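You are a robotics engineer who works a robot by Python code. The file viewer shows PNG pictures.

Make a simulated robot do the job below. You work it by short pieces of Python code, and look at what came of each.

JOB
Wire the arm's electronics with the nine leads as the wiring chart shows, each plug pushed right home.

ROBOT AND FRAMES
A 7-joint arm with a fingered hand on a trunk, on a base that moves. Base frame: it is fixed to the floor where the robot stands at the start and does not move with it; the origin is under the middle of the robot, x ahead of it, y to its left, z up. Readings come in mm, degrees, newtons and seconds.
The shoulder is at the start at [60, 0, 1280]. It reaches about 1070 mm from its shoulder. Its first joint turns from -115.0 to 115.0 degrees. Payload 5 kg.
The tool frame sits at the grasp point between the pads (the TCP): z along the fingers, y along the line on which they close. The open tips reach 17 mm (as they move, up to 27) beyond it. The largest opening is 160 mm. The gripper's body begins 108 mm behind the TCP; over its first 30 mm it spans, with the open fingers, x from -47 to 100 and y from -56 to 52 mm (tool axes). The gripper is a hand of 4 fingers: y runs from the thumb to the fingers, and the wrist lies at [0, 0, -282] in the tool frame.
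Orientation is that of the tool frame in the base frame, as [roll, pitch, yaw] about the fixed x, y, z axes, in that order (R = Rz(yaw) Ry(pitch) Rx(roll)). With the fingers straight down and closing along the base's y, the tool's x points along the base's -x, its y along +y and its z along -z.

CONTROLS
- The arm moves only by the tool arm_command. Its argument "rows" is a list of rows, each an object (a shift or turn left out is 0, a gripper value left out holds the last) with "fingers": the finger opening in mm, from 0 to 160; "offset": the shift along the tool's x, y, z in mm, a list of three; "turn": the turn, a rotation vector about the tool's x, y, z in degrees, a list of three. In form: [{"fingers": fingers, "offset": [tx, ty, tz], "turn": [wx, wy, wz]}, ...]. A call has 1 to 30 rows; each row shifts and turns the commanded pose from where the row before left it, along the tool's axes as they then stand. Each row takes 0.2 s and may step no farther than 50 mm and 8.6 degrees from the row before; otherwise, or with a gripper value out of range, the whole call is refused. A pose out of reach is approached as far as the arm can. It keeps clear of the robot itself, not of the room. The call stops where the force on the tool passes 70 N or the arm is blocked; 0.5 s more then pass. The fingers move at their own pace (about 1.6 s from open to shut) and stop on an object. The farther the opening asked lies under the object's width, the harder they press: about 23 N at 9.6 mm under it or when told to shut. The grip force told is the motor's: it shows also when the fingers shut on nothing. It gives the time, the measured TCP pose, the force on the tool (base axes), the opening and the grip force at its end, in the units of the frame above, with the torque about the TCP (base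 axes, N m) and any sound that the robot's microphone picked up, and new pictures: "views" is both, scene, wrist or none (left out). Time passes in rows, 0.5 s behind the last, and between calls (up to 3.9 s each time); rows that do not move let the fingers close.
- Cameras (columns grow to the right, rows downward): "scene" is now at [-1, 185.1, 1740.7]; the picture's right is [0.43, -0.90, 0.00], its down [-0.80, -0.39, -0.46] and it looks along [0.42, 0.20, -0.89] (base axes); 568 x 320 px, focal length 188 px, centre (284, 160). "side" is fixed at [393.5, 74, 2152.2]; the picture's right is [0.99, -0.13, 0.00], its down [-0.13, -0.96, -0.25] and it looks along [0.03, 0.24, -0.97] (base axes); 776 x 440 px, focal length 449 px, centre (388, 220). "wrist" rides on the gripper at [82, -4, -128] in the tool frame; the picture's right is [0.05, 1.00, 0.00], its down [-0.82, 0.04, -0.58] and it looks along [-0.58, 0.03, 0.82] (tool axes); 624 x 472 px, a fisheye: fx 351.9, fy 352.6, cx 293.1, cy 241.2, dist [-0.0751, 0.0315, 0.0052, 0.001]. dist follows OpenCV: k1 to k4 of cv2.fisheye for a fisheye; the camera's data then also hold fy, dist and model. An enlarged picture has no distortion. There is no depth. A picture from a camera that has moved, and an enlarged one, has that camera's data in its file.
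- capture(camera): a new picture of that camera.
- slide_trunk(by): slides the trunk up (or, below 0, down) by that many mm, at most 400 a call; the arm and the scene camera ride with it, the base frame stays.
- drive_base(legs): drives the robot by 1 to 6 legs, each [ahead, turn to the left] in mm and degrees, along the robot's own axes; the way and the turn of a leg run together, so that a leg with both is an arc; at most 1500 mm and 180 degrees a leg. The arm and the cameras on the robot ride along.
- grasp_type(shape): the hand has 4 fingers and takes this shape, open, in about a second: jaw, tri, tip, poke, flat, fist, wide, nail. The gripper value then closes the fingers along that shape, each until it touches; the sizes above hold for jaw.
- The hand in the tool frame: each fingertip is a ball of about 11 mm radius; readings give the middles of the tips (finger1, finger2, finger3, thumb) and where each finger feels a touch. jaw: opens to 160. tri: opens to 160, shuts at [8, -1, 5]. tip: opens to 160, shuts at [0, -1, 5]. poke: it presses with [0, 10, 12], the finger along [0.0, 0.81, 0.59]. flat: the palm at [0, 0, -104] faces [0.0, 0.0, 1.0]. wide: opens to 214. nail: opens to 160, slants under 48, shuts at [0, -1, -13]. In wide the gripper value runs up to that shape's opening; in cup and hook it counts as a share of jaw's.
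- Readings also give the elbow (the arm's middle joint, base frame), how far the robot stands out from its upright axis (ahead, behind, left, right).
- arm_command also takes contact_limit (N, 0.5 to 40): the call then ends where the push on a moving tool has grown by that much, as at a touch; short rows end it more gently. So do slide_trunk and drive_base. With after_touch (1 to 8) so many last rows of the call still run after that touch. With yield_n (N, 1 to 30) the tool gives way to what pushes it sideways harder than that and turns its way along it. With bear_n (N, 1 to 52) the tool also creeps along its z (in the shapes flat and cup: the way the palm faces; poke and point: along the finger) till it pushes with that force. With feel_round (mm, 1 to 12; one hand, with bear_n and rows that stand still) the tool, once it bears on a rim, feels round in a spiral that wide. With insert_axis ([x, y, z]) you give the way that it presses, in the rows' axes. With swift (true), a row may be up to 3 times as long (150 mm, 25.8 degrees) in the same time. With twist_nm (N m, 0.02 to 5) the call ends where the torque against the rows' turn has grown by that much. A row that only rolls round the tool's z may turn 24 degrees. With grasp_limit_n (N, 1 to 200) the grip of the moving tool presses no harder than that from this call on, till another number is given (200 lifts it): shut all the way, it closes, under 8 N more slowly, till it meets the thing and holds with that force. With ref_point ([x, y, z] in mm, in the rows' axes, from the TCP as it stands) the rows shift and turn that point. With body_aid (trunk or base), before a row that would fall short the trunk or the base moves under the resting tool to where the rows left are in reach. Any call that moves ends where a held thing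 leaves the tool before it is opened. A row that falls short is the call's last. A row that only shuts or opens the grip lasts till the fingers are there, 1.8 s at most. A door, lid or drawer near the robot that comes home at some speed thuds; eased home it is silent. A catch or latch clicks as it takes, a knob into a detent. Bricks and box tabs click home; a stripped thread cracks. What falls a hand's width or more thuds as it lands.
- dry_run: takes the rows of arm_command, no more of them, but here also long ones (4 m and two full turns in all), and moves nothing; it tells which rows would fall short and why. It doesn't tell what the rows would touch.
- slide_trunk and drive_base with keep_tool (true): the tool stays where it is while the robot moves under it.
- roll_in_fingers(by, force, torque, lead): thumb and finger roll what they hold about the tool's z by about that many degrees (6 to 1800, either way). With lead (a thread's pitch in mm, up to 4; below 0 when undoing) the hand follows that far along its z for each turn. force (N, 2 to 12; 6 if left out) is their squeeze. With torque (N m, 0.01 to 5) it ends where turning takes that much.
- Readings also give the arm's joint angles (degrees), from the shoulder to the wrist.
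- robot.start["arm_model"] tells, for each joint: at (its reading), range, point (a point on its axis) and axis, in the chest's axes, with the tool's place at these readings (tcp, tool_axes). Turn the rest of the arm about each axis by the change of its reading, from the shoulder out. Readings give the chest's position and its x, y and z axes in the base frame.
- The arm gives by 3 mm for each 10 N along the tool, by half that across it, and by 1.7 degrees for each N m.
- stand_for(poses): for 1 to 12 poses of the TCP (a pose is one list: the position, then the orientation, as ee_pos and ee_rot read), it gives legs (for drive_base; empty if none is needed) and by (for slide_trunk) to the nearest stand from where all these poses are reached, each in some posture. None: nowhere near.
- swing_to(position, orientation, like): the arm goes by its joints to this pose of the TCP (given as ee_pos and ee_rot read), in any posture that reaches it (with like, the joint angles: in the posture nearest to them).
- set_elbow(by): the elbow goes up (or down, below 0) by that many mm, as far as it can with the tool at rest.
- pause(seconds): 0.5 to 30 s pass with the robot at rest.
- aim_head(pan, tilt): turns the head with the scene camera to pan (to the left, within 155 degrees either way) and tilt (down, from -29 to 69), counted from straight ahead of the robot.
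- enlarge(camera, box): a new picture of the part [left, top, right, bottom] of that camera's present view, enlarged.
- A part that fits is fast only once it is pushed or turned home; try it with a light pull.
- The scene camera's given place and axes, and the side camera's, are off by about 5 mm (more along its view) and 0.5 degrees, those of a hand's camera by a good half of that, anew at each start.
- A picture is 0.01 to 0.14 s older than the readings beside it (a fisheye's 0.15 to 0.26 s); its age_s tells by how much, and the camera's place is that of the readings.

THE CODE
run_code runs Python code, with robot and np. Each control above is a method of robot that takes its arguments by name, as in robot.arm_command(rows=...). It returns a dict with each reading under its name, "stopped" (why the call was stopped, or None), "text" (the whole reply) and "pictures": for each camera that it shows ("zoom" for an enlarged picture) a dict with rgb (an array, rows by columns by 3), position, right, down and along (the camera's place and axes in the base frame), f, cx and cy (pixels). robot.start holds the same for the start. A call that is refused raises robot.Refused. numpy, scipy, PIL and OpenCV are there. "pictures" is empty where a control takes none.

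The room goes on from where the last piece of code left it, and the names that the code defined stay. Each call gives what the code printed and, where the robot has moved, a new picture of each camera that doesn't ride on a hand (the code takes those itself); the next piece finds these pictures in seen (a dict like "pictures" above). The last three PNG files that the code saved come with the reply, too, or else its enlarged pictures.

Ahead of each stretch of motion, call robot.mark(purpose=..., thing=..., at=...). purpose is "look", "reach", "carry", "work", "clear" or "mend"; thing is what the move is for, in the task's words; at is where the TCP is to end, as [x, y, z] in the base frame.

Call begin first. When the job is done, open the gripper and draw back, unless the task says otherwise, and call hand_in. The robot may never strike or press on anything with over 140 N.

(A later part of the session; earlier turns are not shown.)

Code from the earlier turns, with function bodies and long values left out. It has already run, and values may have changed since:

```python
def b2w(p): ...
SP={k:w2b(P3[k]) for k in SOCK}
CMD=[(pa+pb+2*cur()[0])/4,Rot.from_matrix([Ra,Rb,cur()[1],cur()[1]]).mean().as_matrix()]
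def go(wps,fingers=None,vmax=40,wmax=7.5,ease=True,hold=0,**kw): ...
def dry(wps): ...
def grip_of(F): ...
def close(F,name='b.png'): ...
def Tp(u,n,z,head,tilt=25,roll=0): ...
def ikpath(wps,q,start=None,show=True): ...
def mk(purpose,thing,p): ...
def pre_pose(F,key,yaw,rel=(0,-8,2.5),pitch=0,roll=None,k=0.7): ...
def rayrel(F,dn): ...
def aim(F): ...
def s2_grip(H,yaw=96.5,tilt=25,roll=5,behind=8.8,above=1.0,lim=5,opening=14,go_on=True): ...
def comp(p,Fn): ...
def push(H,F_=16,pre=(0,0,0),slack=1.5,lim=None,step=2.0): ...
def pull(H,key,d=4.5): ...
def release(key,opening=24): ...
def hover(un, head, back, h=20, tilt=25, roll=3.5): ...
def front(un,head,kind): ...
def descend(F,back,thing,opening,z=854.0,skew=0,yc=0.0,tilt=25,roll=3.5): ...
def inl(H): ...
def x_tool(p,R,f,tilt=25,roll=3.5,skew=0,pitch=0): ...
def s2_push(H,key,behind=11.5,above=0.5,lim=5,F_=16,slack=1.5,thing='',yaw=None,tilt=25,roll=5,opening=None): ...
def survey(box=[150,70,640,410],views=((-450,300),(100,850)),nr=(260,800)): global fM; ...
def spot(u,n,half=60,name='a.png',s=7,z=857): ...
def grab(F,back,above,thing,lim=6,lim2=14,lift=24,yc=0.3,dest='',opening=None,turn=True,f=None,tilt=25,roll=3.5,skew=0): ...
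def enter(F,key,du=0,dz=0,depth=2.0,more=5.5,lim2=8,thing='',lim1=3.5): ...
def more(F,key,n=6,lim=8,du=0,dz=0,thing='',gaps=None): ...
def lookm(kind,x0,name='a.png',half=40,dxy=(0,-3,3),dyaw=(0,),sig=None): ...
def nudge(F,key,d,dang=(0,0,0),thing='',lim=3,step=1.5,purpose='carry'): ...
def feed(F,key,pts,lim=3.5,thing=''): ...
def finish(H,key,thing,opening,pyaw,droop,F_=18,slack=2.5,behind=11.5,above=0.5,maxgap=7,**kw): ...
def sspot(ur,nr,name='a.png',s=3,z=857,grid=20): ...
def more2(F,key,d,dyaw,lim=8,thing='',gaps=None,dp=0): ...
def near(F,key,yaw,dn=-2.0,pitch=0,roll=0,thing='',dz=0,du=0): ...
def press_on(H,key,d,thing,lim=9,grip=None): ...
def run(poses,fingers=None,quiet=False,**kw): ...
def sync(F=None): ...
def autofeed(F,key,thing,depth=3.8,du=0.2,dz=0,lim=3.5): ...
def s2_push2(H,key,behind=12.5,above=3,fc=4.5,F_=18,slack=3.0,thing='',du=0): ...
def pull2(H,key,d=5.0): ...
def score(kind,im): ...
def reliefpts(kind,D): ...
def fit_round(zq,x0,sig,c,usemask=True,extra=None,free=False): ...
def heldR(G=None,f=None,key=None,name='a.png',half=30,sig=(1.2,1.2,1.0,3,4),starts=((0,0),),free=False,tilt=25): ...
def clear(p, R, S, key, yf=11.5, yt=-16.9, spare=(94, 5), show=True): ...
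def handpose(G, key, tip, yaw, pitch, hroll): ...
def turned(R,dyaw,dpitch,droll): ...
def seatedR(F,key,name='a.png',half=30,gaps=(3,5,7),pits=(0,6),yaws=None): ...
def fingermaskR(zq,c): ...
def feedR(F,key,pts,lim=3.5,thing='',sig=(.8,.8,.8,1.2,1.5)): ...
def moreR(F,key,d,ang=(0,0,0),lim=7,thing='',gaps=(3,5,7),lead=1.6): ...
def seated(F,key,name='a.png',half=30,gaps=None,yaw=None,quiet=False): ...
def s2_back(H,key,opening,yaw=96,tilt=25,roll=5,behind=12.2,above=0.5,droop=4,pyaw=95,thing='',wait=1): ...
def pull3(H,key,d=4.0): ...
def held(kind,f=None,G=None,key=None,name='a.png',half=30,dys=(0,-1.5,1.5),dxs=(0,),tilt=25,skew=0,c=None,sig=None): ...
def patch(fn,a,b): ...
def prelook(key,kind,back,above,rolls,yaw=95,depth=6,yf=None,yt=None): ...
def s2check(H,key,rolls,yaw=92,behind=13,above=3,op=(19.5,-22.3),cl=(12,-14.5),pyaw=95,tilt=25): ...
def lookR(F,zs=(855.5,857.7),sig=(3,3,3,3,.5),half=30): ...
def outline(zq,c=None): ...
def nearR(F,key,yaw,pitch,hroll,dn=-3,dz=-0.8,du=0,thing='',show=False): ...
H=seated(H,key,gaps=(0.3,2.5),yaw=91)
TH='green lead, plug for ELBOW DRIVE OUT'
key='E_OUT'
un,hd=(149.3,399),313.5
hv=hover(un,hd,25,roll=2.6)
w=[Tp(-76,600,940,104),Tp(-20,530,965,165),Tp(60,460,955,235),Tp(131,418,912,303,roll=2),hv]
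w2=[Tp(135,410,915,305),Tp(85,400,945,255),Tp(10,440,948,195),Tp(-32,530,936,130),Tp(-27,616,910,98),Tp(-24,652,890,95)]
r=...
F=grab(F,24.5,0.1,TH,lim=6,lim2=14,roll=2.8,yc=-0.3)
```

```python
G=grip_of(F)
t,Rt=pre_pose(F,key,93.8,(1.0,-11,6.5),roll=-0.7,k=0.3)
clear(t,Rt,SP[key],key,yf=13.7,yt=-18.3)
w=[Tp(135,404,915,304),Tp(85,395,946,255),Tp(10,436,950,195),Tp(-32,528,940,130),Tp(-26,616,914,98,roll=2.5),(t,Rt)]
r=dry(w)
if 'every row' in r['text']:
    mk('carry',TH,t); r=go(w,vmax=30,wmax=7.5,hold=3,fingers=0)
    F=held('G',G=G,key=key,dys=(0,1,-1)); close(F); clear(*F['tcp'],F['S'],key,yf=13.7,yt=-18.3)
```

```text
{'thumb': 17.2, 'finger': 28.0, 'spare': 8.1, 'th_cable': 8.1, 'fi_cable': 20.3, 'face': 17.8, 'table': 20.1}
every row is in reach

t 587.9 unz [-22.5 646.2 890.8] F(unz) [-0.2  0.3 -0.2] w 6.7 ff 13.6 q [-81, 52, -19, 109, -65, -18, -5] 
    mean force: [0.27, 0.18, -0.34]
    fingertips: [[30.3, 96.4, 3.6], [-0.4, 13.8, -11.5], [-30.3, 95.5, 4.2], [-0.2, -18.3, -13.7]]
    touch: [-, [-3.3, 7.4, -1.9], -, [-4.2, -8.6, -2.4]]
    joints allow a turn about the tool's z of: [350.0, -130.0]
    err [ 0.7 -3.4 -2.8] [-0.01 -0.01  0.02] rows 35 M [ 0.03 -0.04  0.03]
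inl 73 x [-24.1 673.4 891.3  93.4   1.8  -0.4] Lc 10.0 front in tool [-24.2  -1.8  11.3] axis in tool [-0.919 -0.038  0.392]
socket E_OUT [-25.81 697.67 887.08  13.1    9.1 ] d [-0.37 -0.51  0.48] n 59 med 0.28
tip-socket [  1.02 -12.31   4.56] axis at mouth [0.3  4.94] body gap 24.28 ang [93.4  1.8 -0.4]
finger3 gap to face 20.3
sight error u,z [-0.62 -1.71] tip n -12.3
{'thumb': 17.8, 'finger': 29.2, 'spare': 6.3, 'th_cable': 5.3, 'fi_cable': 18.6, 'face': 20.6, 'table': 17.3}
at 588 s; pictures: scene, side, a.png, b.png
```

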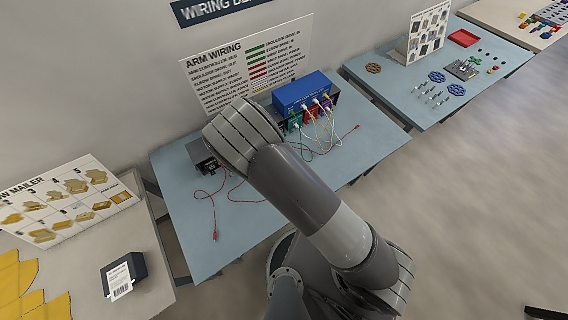

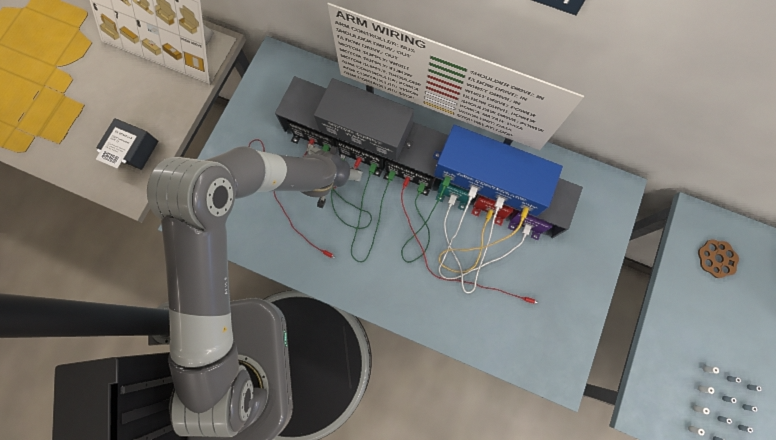

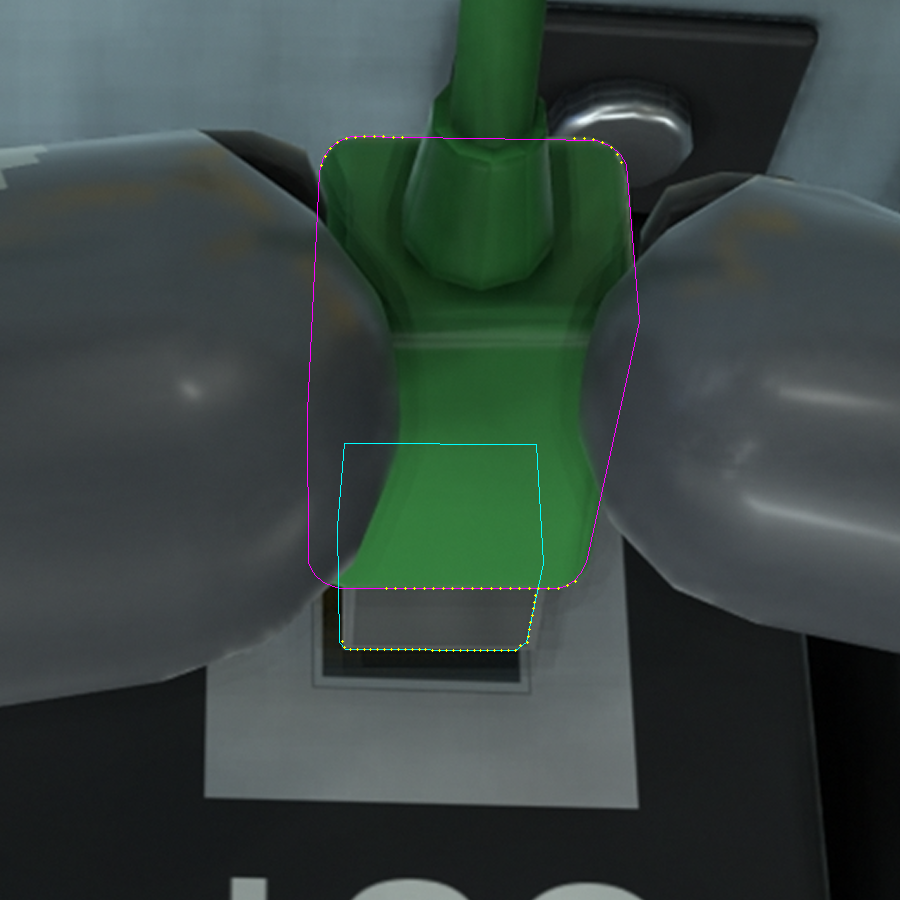

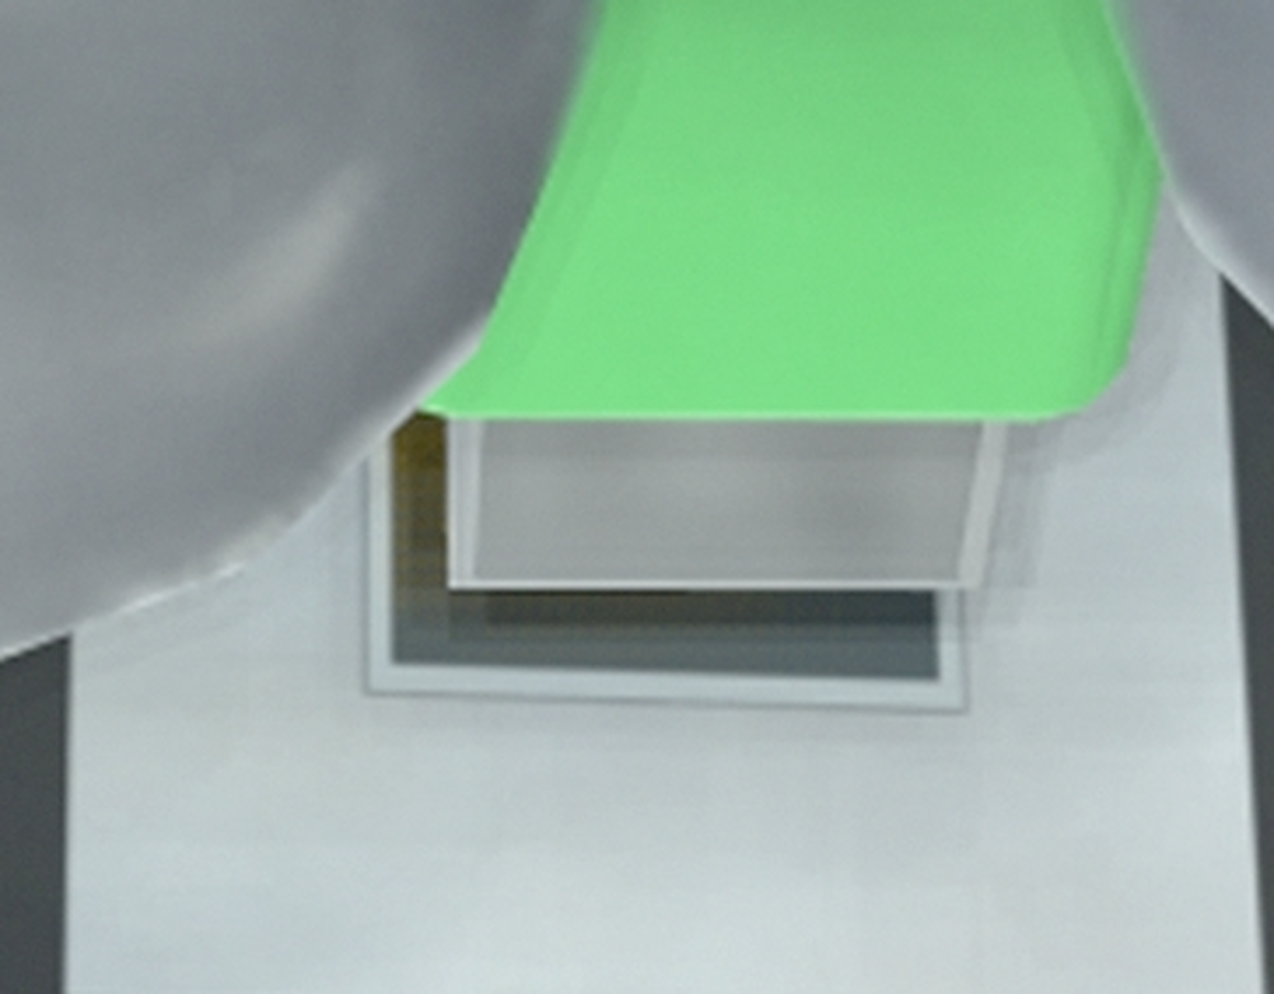

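```python
F=near(F,key,93.3,dn=-3,dz=-0.8,du=0.2,pitch=0,roll=-0.8,thing=TH); clear(*F['tcp'],F['S'],key,yf=13.7,yt=-18.3)
```

```text
t 589.3 unz [-23.3 657.4 889.5] F(unz) [-0.4 -0.3 -0.9] w 6.7 ff 14.1 q [-77, 52, -15, 106, -81, -14, 6] 
    mean force: [0.08, 0.7, -0.23]
    fingertips: [[30.3, 96.4, 3.6], [-0.4, 13.8, -11.5], [-30.3, 95.5, 4.2], [-0.2, -18.3, -13.7]]
    touch: [-, [-2.7, 7.5, -1.4], -, [-3.2, -8.8, -1.6]]
    joints allow a turn about the tool's z of: [360.0, -200.0]
    err [ 0.3 -1.6 -1.7] [ 0.35  0.07 -0.13] rows 6 M [-0.01  0.04 -0.04]
inl 75 x [-24.1 683.8 889.2  94.4   0.4  -0.2] Lc 10.9 front in tool [-24.   -1.3  11. ] axis in tool [-0.919 -0.019  0.394]
socket E_OUT [-25.11 697.7  885.91  13.1    9.1 ] d [ 0.33 -0.48 -0.69] n 35 med 0.21
tip-socket [ 0.09 -1.94  3.36] axis at mouth [-0.06  3.37] body gap 13.91 ang [94.4  0.4 -0.2]
finger3 gap to face 9.2
sight error u,z [-0.2   2.03] tip n -1.9
{'thumb': 8.5, 'finger': 19.9, 'spare': 4.6, 'th_cable': 5.3, 'fi_cable': 18.0, 'face': 9.5, 'table': 17.1}
at 589 s; pictures: scene, side, a.png, b.png
```

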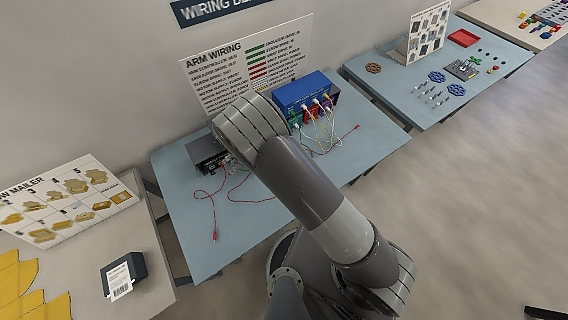

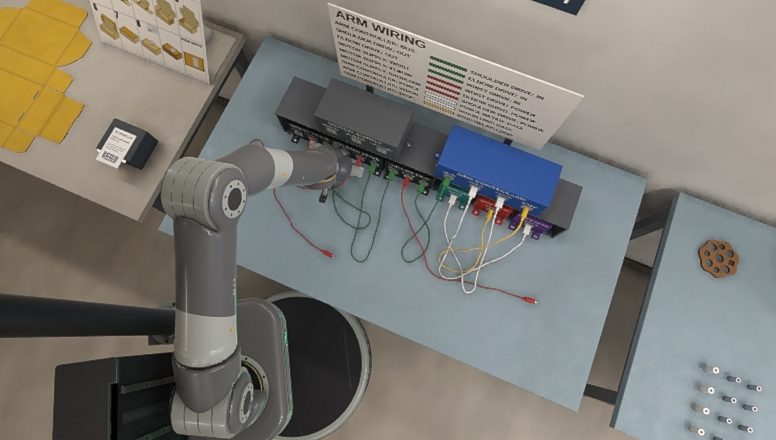

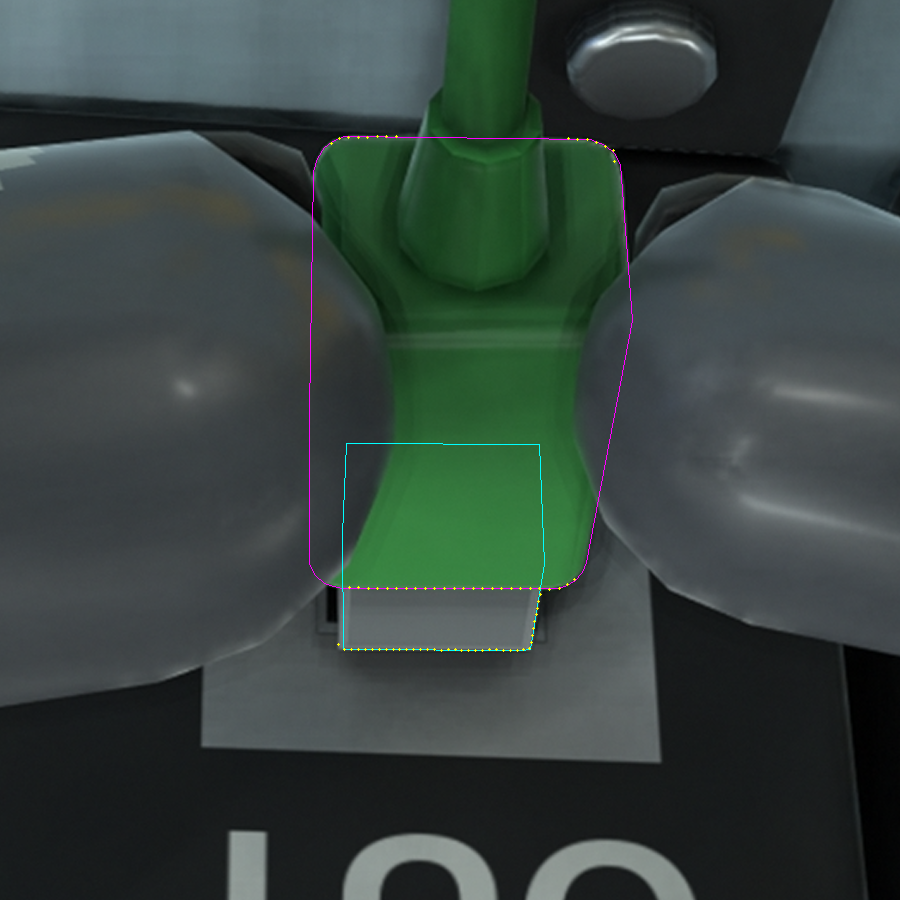

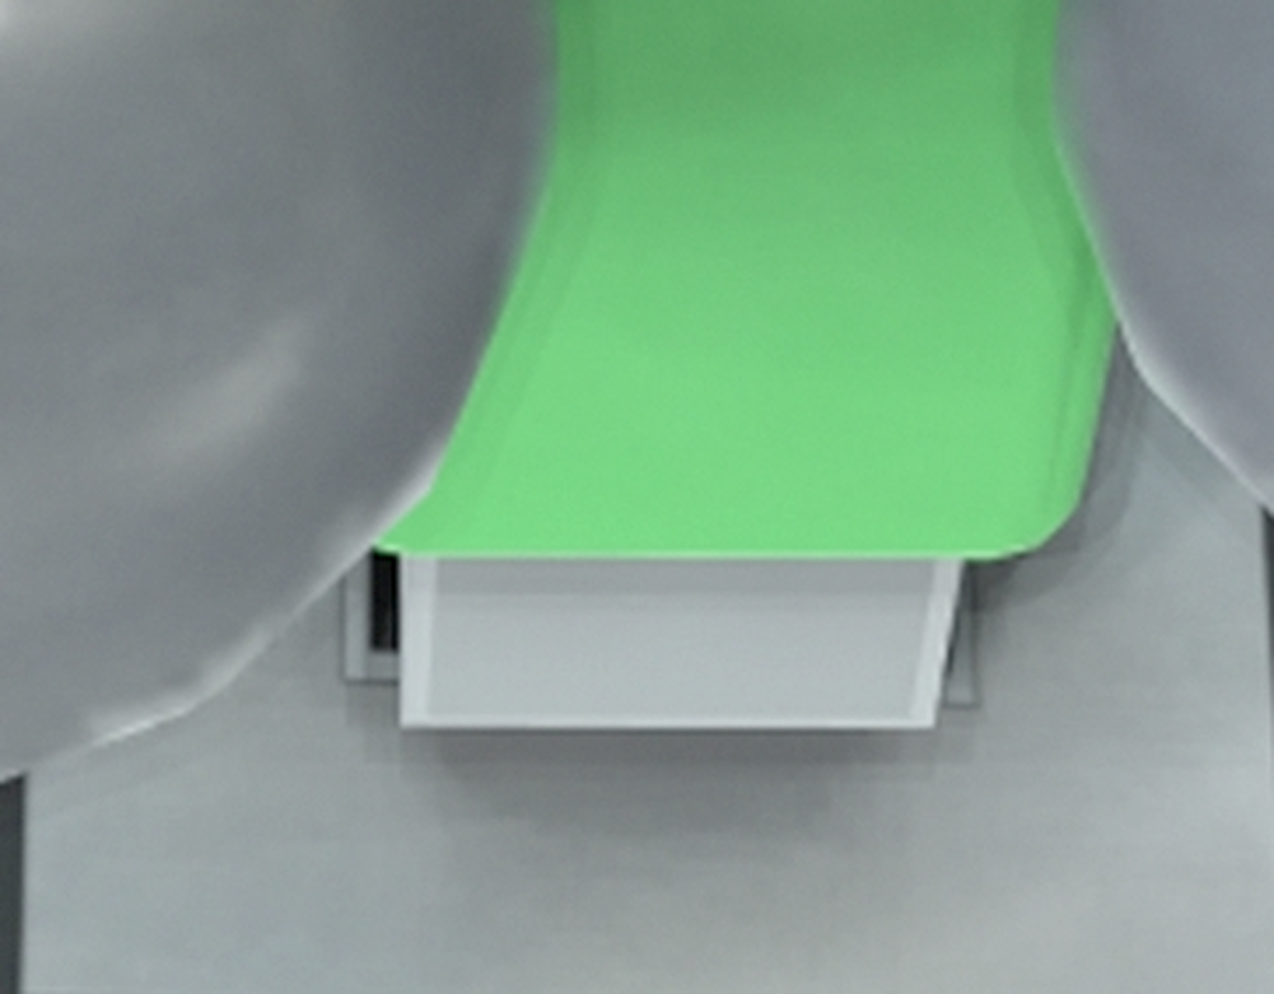

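```python
F=nudge(F,key,(0.1,-0.2,-2.5),thing=TH); clear(*F['tcp'],F['S'],key,yf=13.7,yt=-18.3)
```

```text
t 590.3 unz [-22.3 657.9 887.4] F(unz) [-0.4  0.5 -0.5] w 6.7 ff 14.2 q [-77, 52, -15, 106, -80, -14, 5] 
    mean force: [-0.69, -0.29, -0.34]
    fingertips: [[30.3, 96.4, 3.6], [-0.4, 13.8, -11.5], [-30.3, 95.5, 4.2], [-0.2, -18.3, -13.7]]
    touch: [-, [-4.0, 6.3, -2.5], -, [-2.5, -8.9, -2.1]]
    joints allow a turn about the tool's z of: [360.0, -200.0]
    err [ 1.2 -0.9 -1.3] [0.25 0.07 0.07] rows 4 M [0.04 0.01 0.04]
inl 73 x [-23.2 684.9 887.2  94.8   0.4  -0.2] Lc 11.0 front in tool [-24.   -1.2  11. ] axis in tool [-0.919 -0.014  0.395]
socket E_OUT [-24.94 697.36 886.34  13.1    9.1 ] d [ 0.5  -0.82 -0.26] n 39 med 0.3
tip-socket [ 0.69 -0.52  0.93] axis at mouth [0.64 0.94] body gap 12.48 ang [94.8  0.4 -0.2]
finger3 gap to face 7.9
sight error u,z [0.59 0.39] tip n -0.5
{'thumb': 5.7, 'finger': 18.2, 'spare': 3.5, 'th_cable': 2.8, 'fi_cable': 17.0, 'face': 8.2, 'table': 14.5}
at 590 s; pictures: scene, side, a.png, b.png
```

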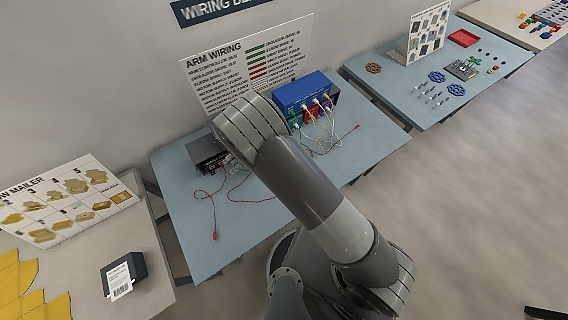

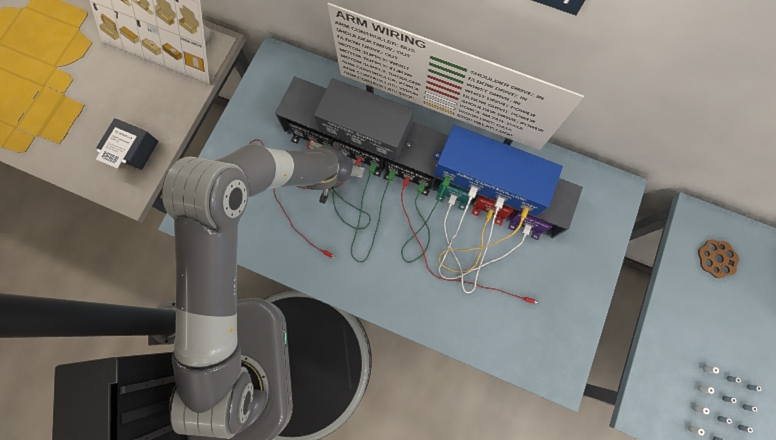

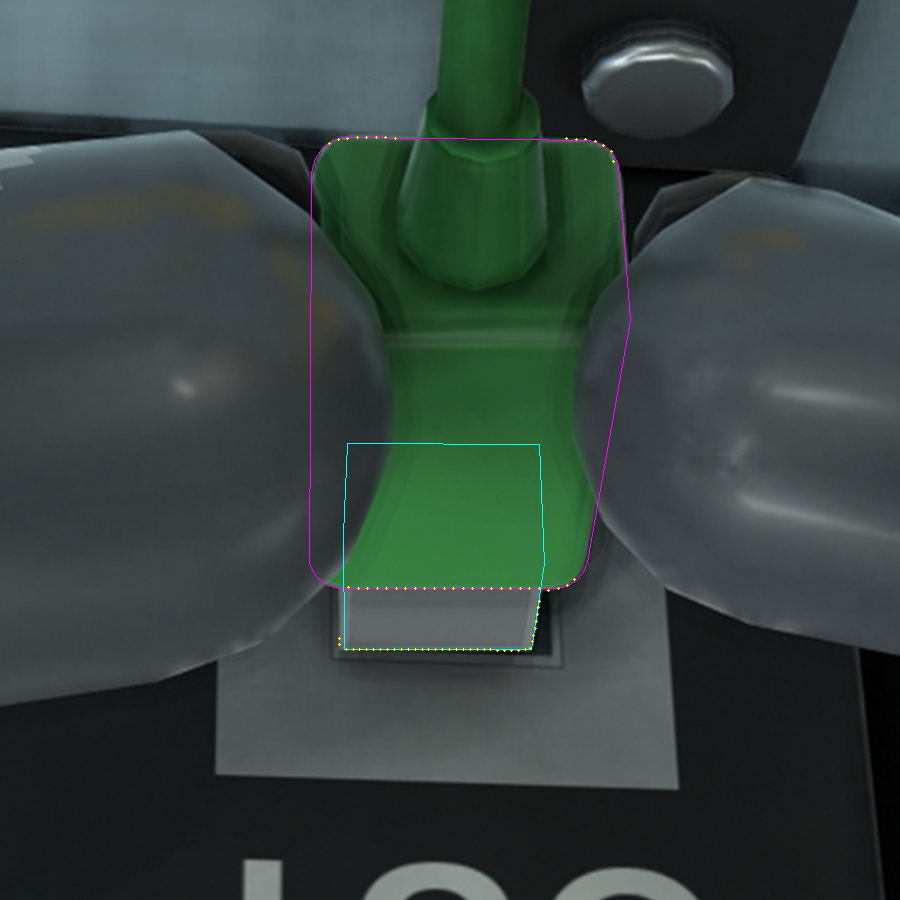

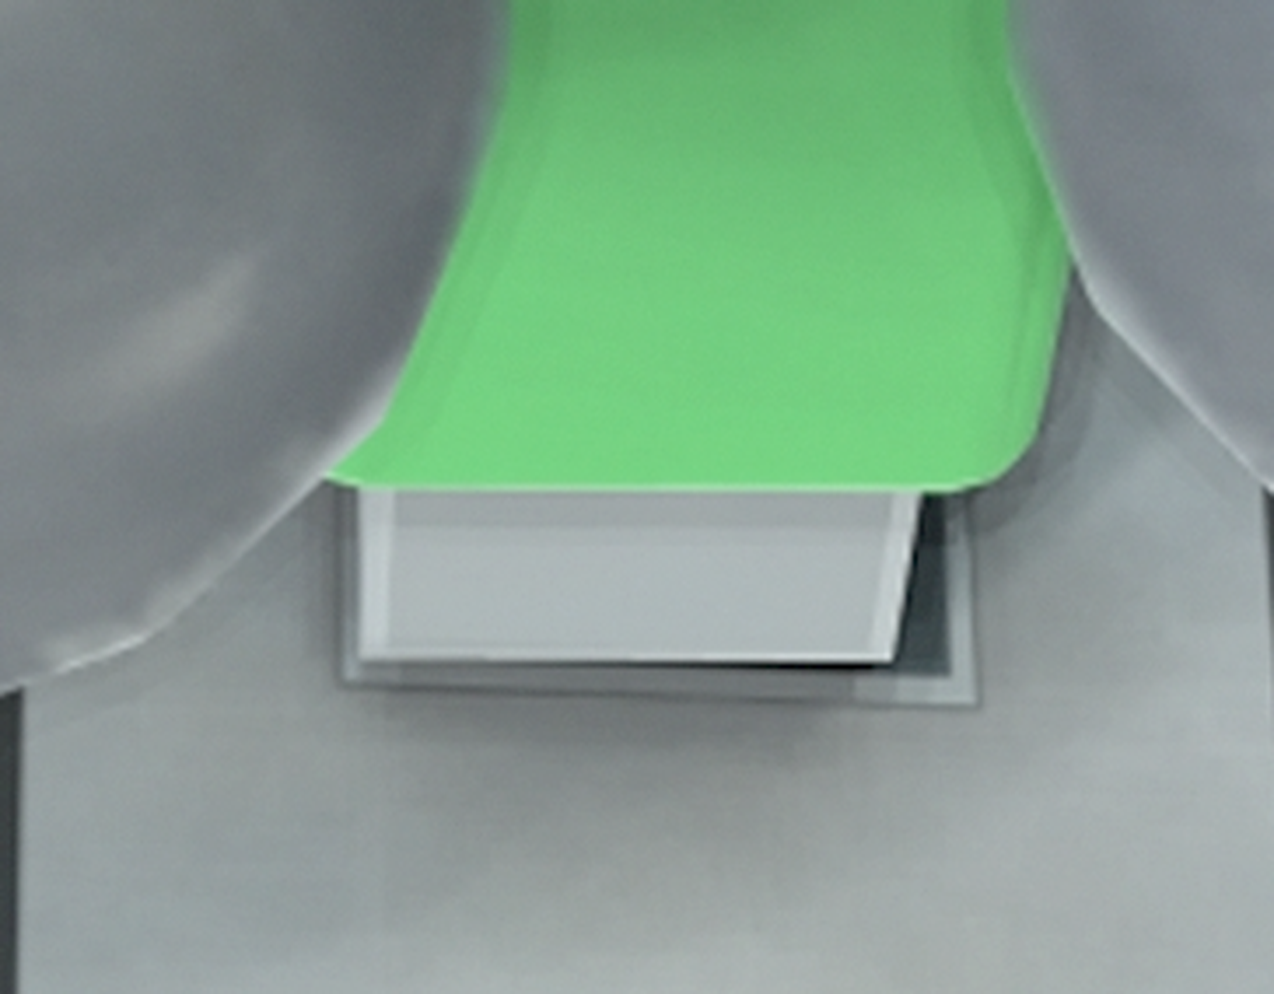

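```python
p0,R0=CMD; pts=[(-0.6,0,-0.9),(-0.7,1,-1.15),(-0.7,2.2,-1.15),(-0.7,3.4,-1.1),(-0.7,4.6,-1.1)]
mk('work',TH,p0+b2w(pts[-1])); ps=[(p0+b2w(d),R0) for d in pts]; r=run(ps+[ps[-1]],fingers=0,contact_limit=4)
H=seated(F,key,gaps=(7,8.5,10,11.5)); close(H); clear(*H['tcp'],H['S'],key,yf=13.7,yt=-18.3)
```

```text
t 591.8 unz [-24.  661.7 886.7] F(unz) [ 0.5 -2.7  0.6] w 6.7 ff 13.7 q [-77, 53, -15, 105, -81, -14, 7] 
    fingertips: [[29.7, 94.0, 4.3], [-0.4, 13.8, -11.5], [-30.3, 95.5, 4.2], [-0.2, -18.3, -13.7]]
    touch: [-, [-2.8, 7.3, -2.1], -, [-2.1, -9.5, -2.4]]
    joints allow a turn about the tool's z of: [160.0, -200.0]
    err [ 0.2 -1.6 -0.9] [0.25 0.07 0.07] rows 6 M [ 0.01 -0.01  0.03]
inliers 40 front in tool [-24.3  -1.3  10.9] rear in tool [ 1.6 -0.7  0.2]
tip-socket [-0.12  1.8  -0.03] axis at mouth [ 0.01 -0.07] body gap 10.17 ang [94.2  1.3 -0.3]
finger3 gap to face 5.6
{'thumb': 3.4, 'finger': 15.6, 'spare': 1.9, 'th_cable': 1.5, 'fi_cable': 15.4, 'face': 5.9, 'table': 13.2}
at 592 s; pictures: scene, side, a.png, b.png
```

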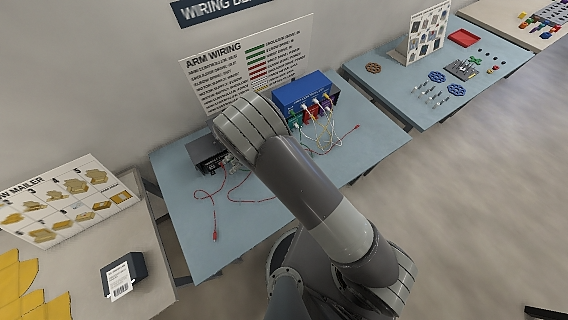

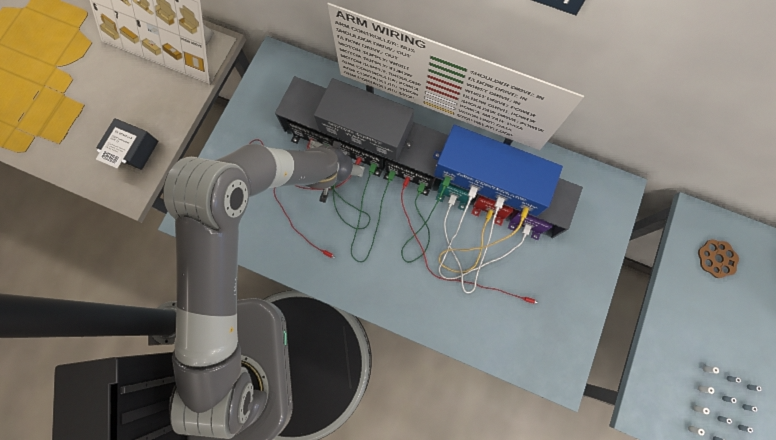

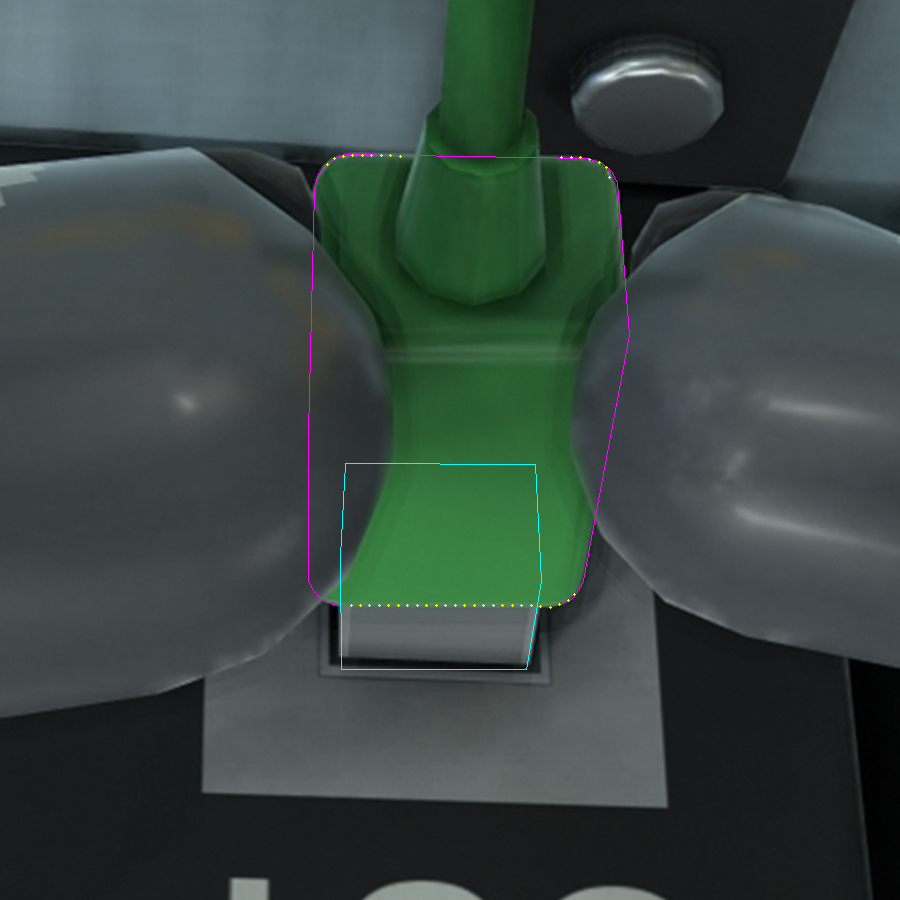

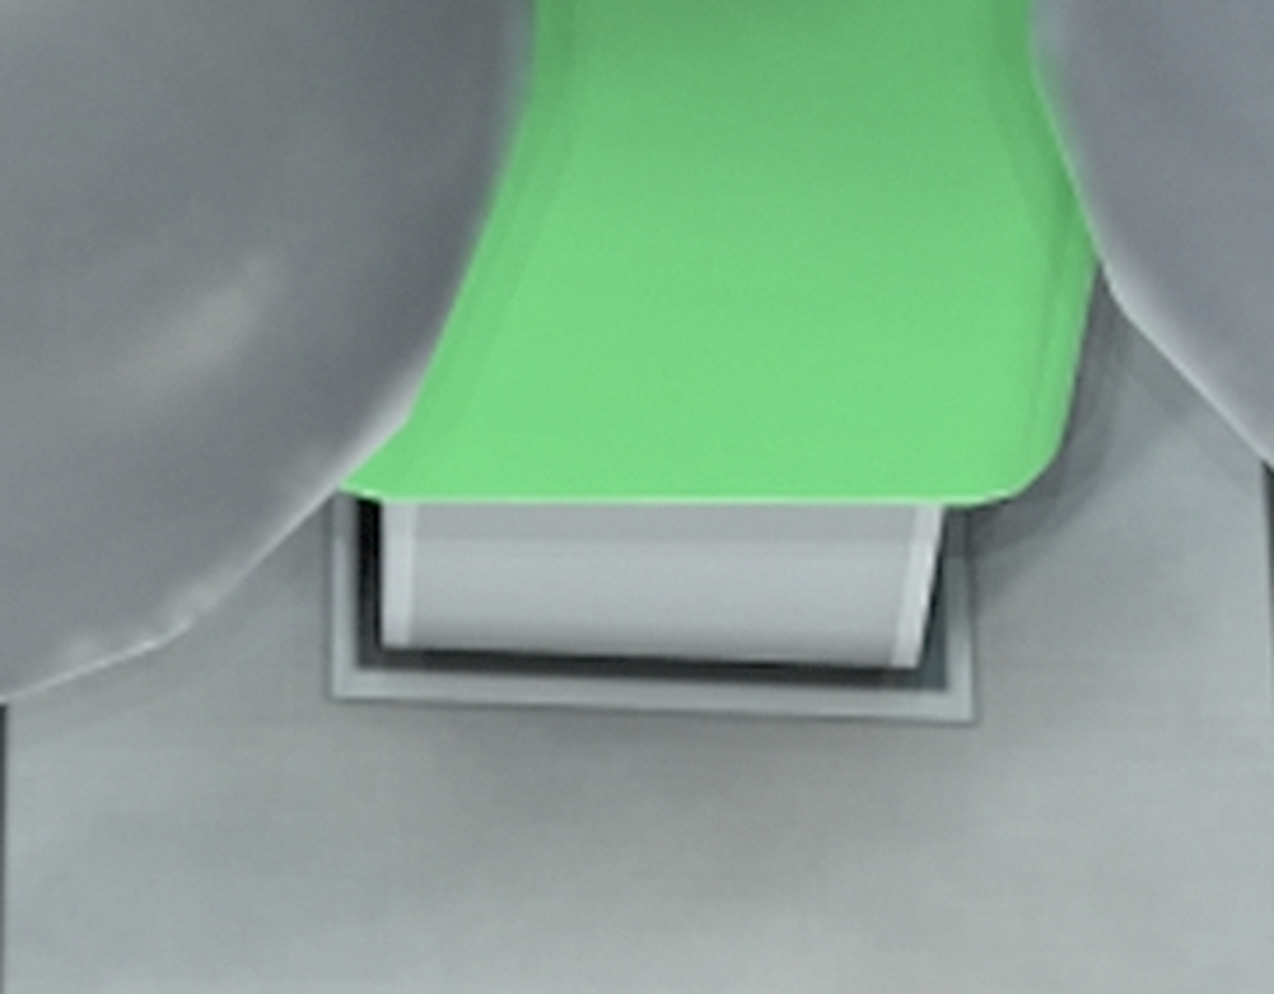

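```python
H=more2(H,key,(-0.2,7.0,0.7),0,lim=7.5,thing=TH,gaps=(4,5.5,7,9)); clear(*H['tcp'],H['S'],key,yf=13.7,yt=-18.3)
s2check(H,key,(-3,-1,1),pyaw=94.3)
```

```text
t 593.3 unz [-23.8 664.7 886.8] F(unz) [-0.6 -6.6  0.5] w 6.7 ff 13.9 q [-77, 53, -15, 104, -85, -14, 11] 
    fingertips: [[29.7, 94.0, 4.3], [-0.4, 13.8, -11.5], [-30.3, 95.5, 4.2], [-0.2, -18.3, -13.7]]
    touch: [-, [-3.9, 7.1, -2.7], -, [-3.3, -9.5, -2.0]]
    joints allow a turn about the tool's z of: [160.0, -200.0]
    err [ 0.6 -5.7 -1.5] [0.15 0.06 0.07] rows 7 M [ 0.06 -0.    0.05]
inliers 37 front in tool [-24.2  -1.   11.3] rear in tool [ 1.6 -0.7  0.5]
tip-socket [-0.48  6.29  0.06] axis at mouth [ 0.04 -0.02] body gap 5.67 ang [94.8  0.8 -0.1]
finger3 gap to face 1.1
{'thumb': 0.7, 'finger': 12.8, 'spare': 2.3, 'th_cable': 2.3, 'fi_cable': 15.8, 'face': 1.4, 'table': 14.0}
roll -3 open {'thumb': 7.7, 'finger': 12.1, 'spare': 0.1, 'th_cable': -3.8, 'fi_cable': 0.5, 'face': 13.8, 'table': 9.8}
      home {'thumb': 2.5, 'finger': 5.6, 'spare': 1.1, 'th_cable': 1.9, 'fi_cable': 4.0, 'face': 4.2, 'table': 9.5}
roll -1 open {'thumb': 7.4, 'finger': 12.1, 'spare': 3.2, 'th_cable': -5.2, 'fi_cable': 2.0, 'face': 13.8, 'table': 14.2}
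      home {'thumb': 1.8, 'finger': 5.8, 'spare': 3.9, 'th_cable': 0.9, 'fi_cable': 5.4, 'face': 4.2, 'table': 13.7}
roll 1 open {'thumb': 7.2, 'finger': 12.1, 'spare': 6.3, 'th_cable': -6.7, 'fi_cable': 3.3, 'face': 13.7, 'table': 18.6}
      home {'thumb': 1.2, 'finger': 6.1, 'spare': 6.8, 'th_cable': -0.2, 'fi_cable': 6.6, 'face': 4.2, 'table': 18.1}
at 593 s; pictures: scene, side, a.png, b.png
```

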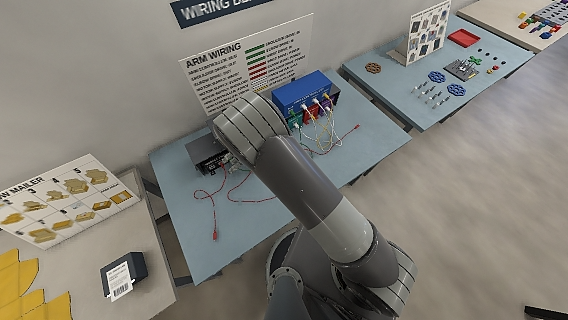

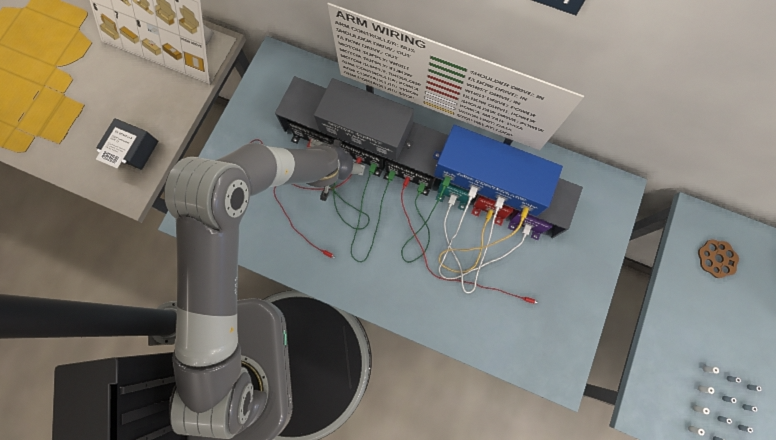

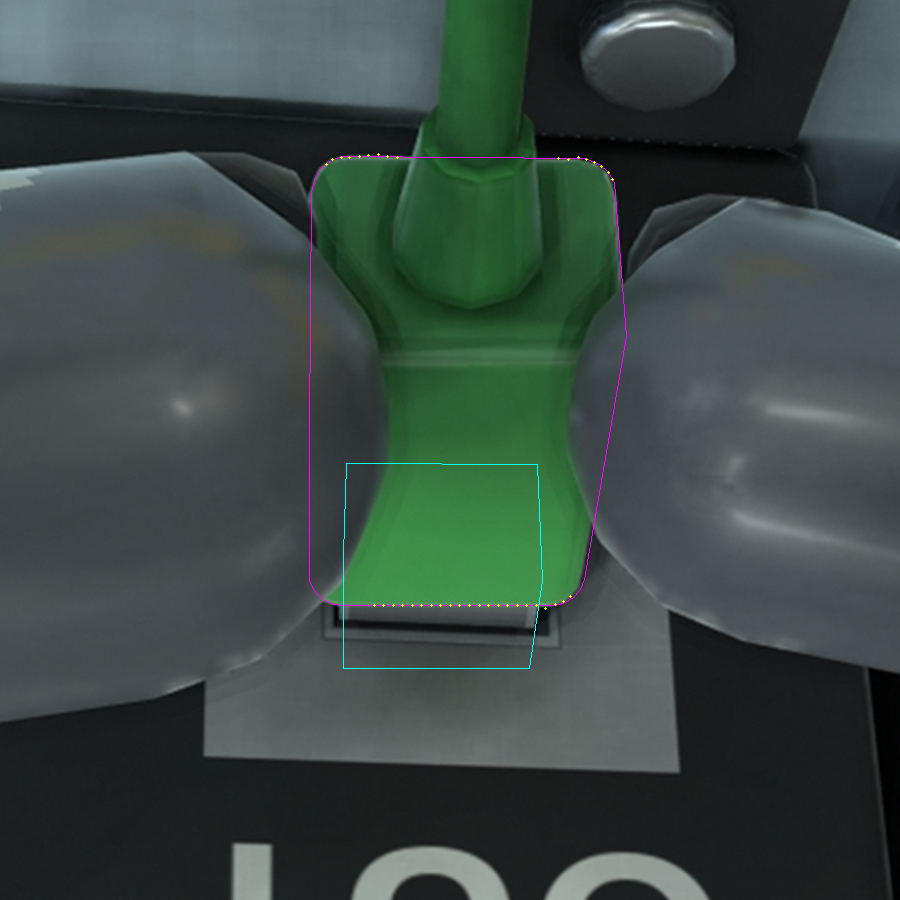

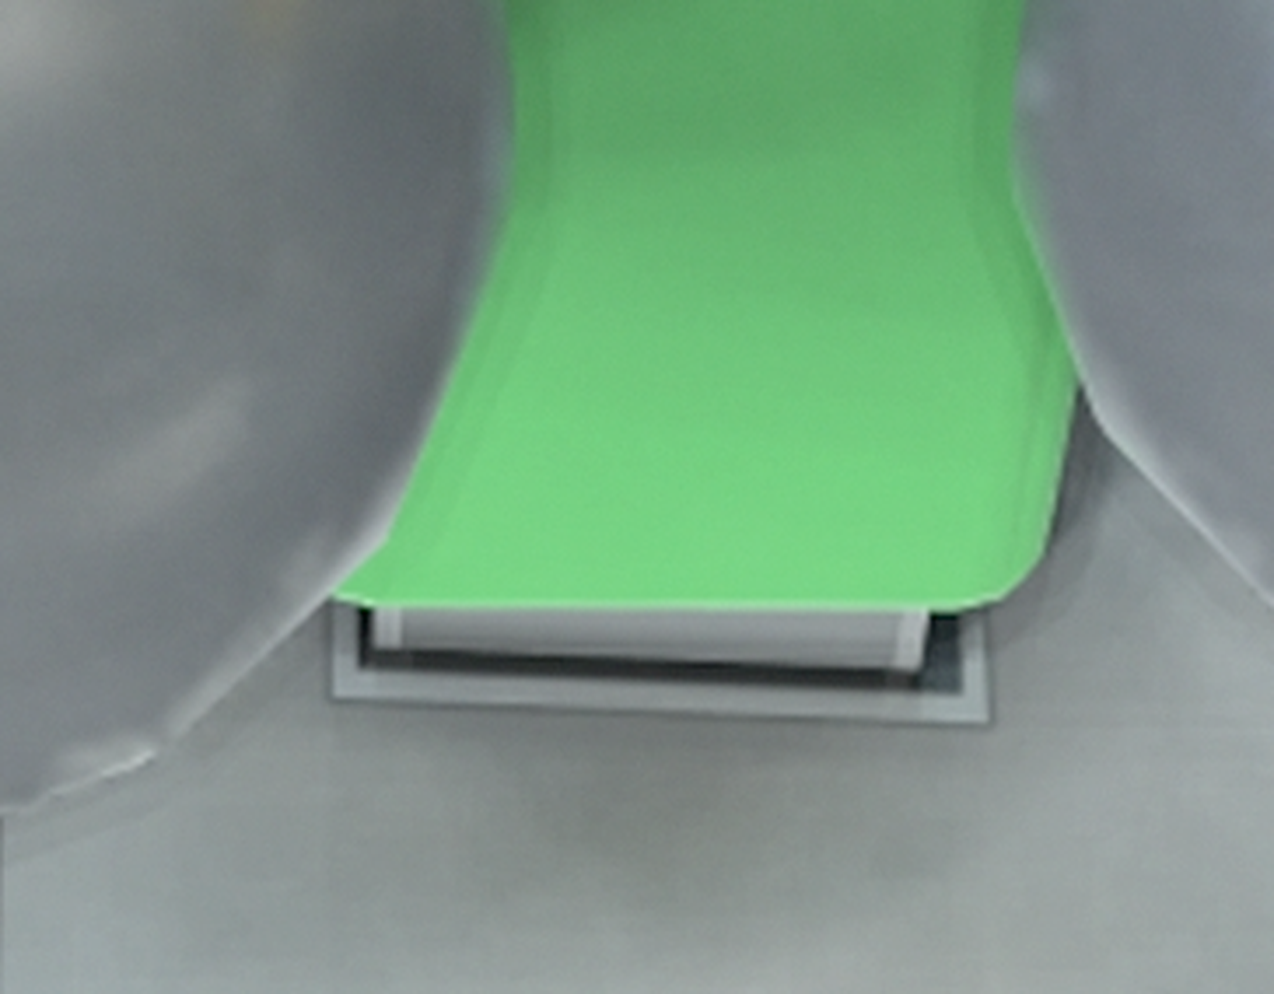

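```python
H=s2_back(H,key,18.5,yaw=91.8,roll=-1,pyaw=94.5,droop=0.5,behind=13,above=4.2,thing=TH)
```

```text
back by [ 0.1 -8.7 -8.5]
t 595.7 unz [-21.8 659.2 878.9] F(unz) [-0.1 -0.4  0.3] w 19.4 ff 0.0 q [-83, 55, -19, 106, -66, -11, -3] 
    mean force: [2.03, -2.14, 0.85]
    fingertips: [[30.4, 125.0, -14.8], [0.4, 19.9, -11.8], [-30.4, 123.3, -12.9], [-0.1, -22.4, -14.1]]
    joints allow a turn about the tool's z of: [340.0, -110.0]
    err [ 2.5 -0.2 -0.9] [-0.1  -0.    0.16] rows 6 M [-0.01 -0.04  0.02]
inliers 111 front in tool [-34.    1.6   6.9] rear in tool [-8.5  0.1 -4.7]
tip-socket [-0.34  5.96  0.11] axis at mouth [0.18 0.09] body gap 5.99 ang [95.   0.2 -0.3]
finger3 gap to face 10.9
at 596 s; pictures: scene, side, a.png, b.png
```

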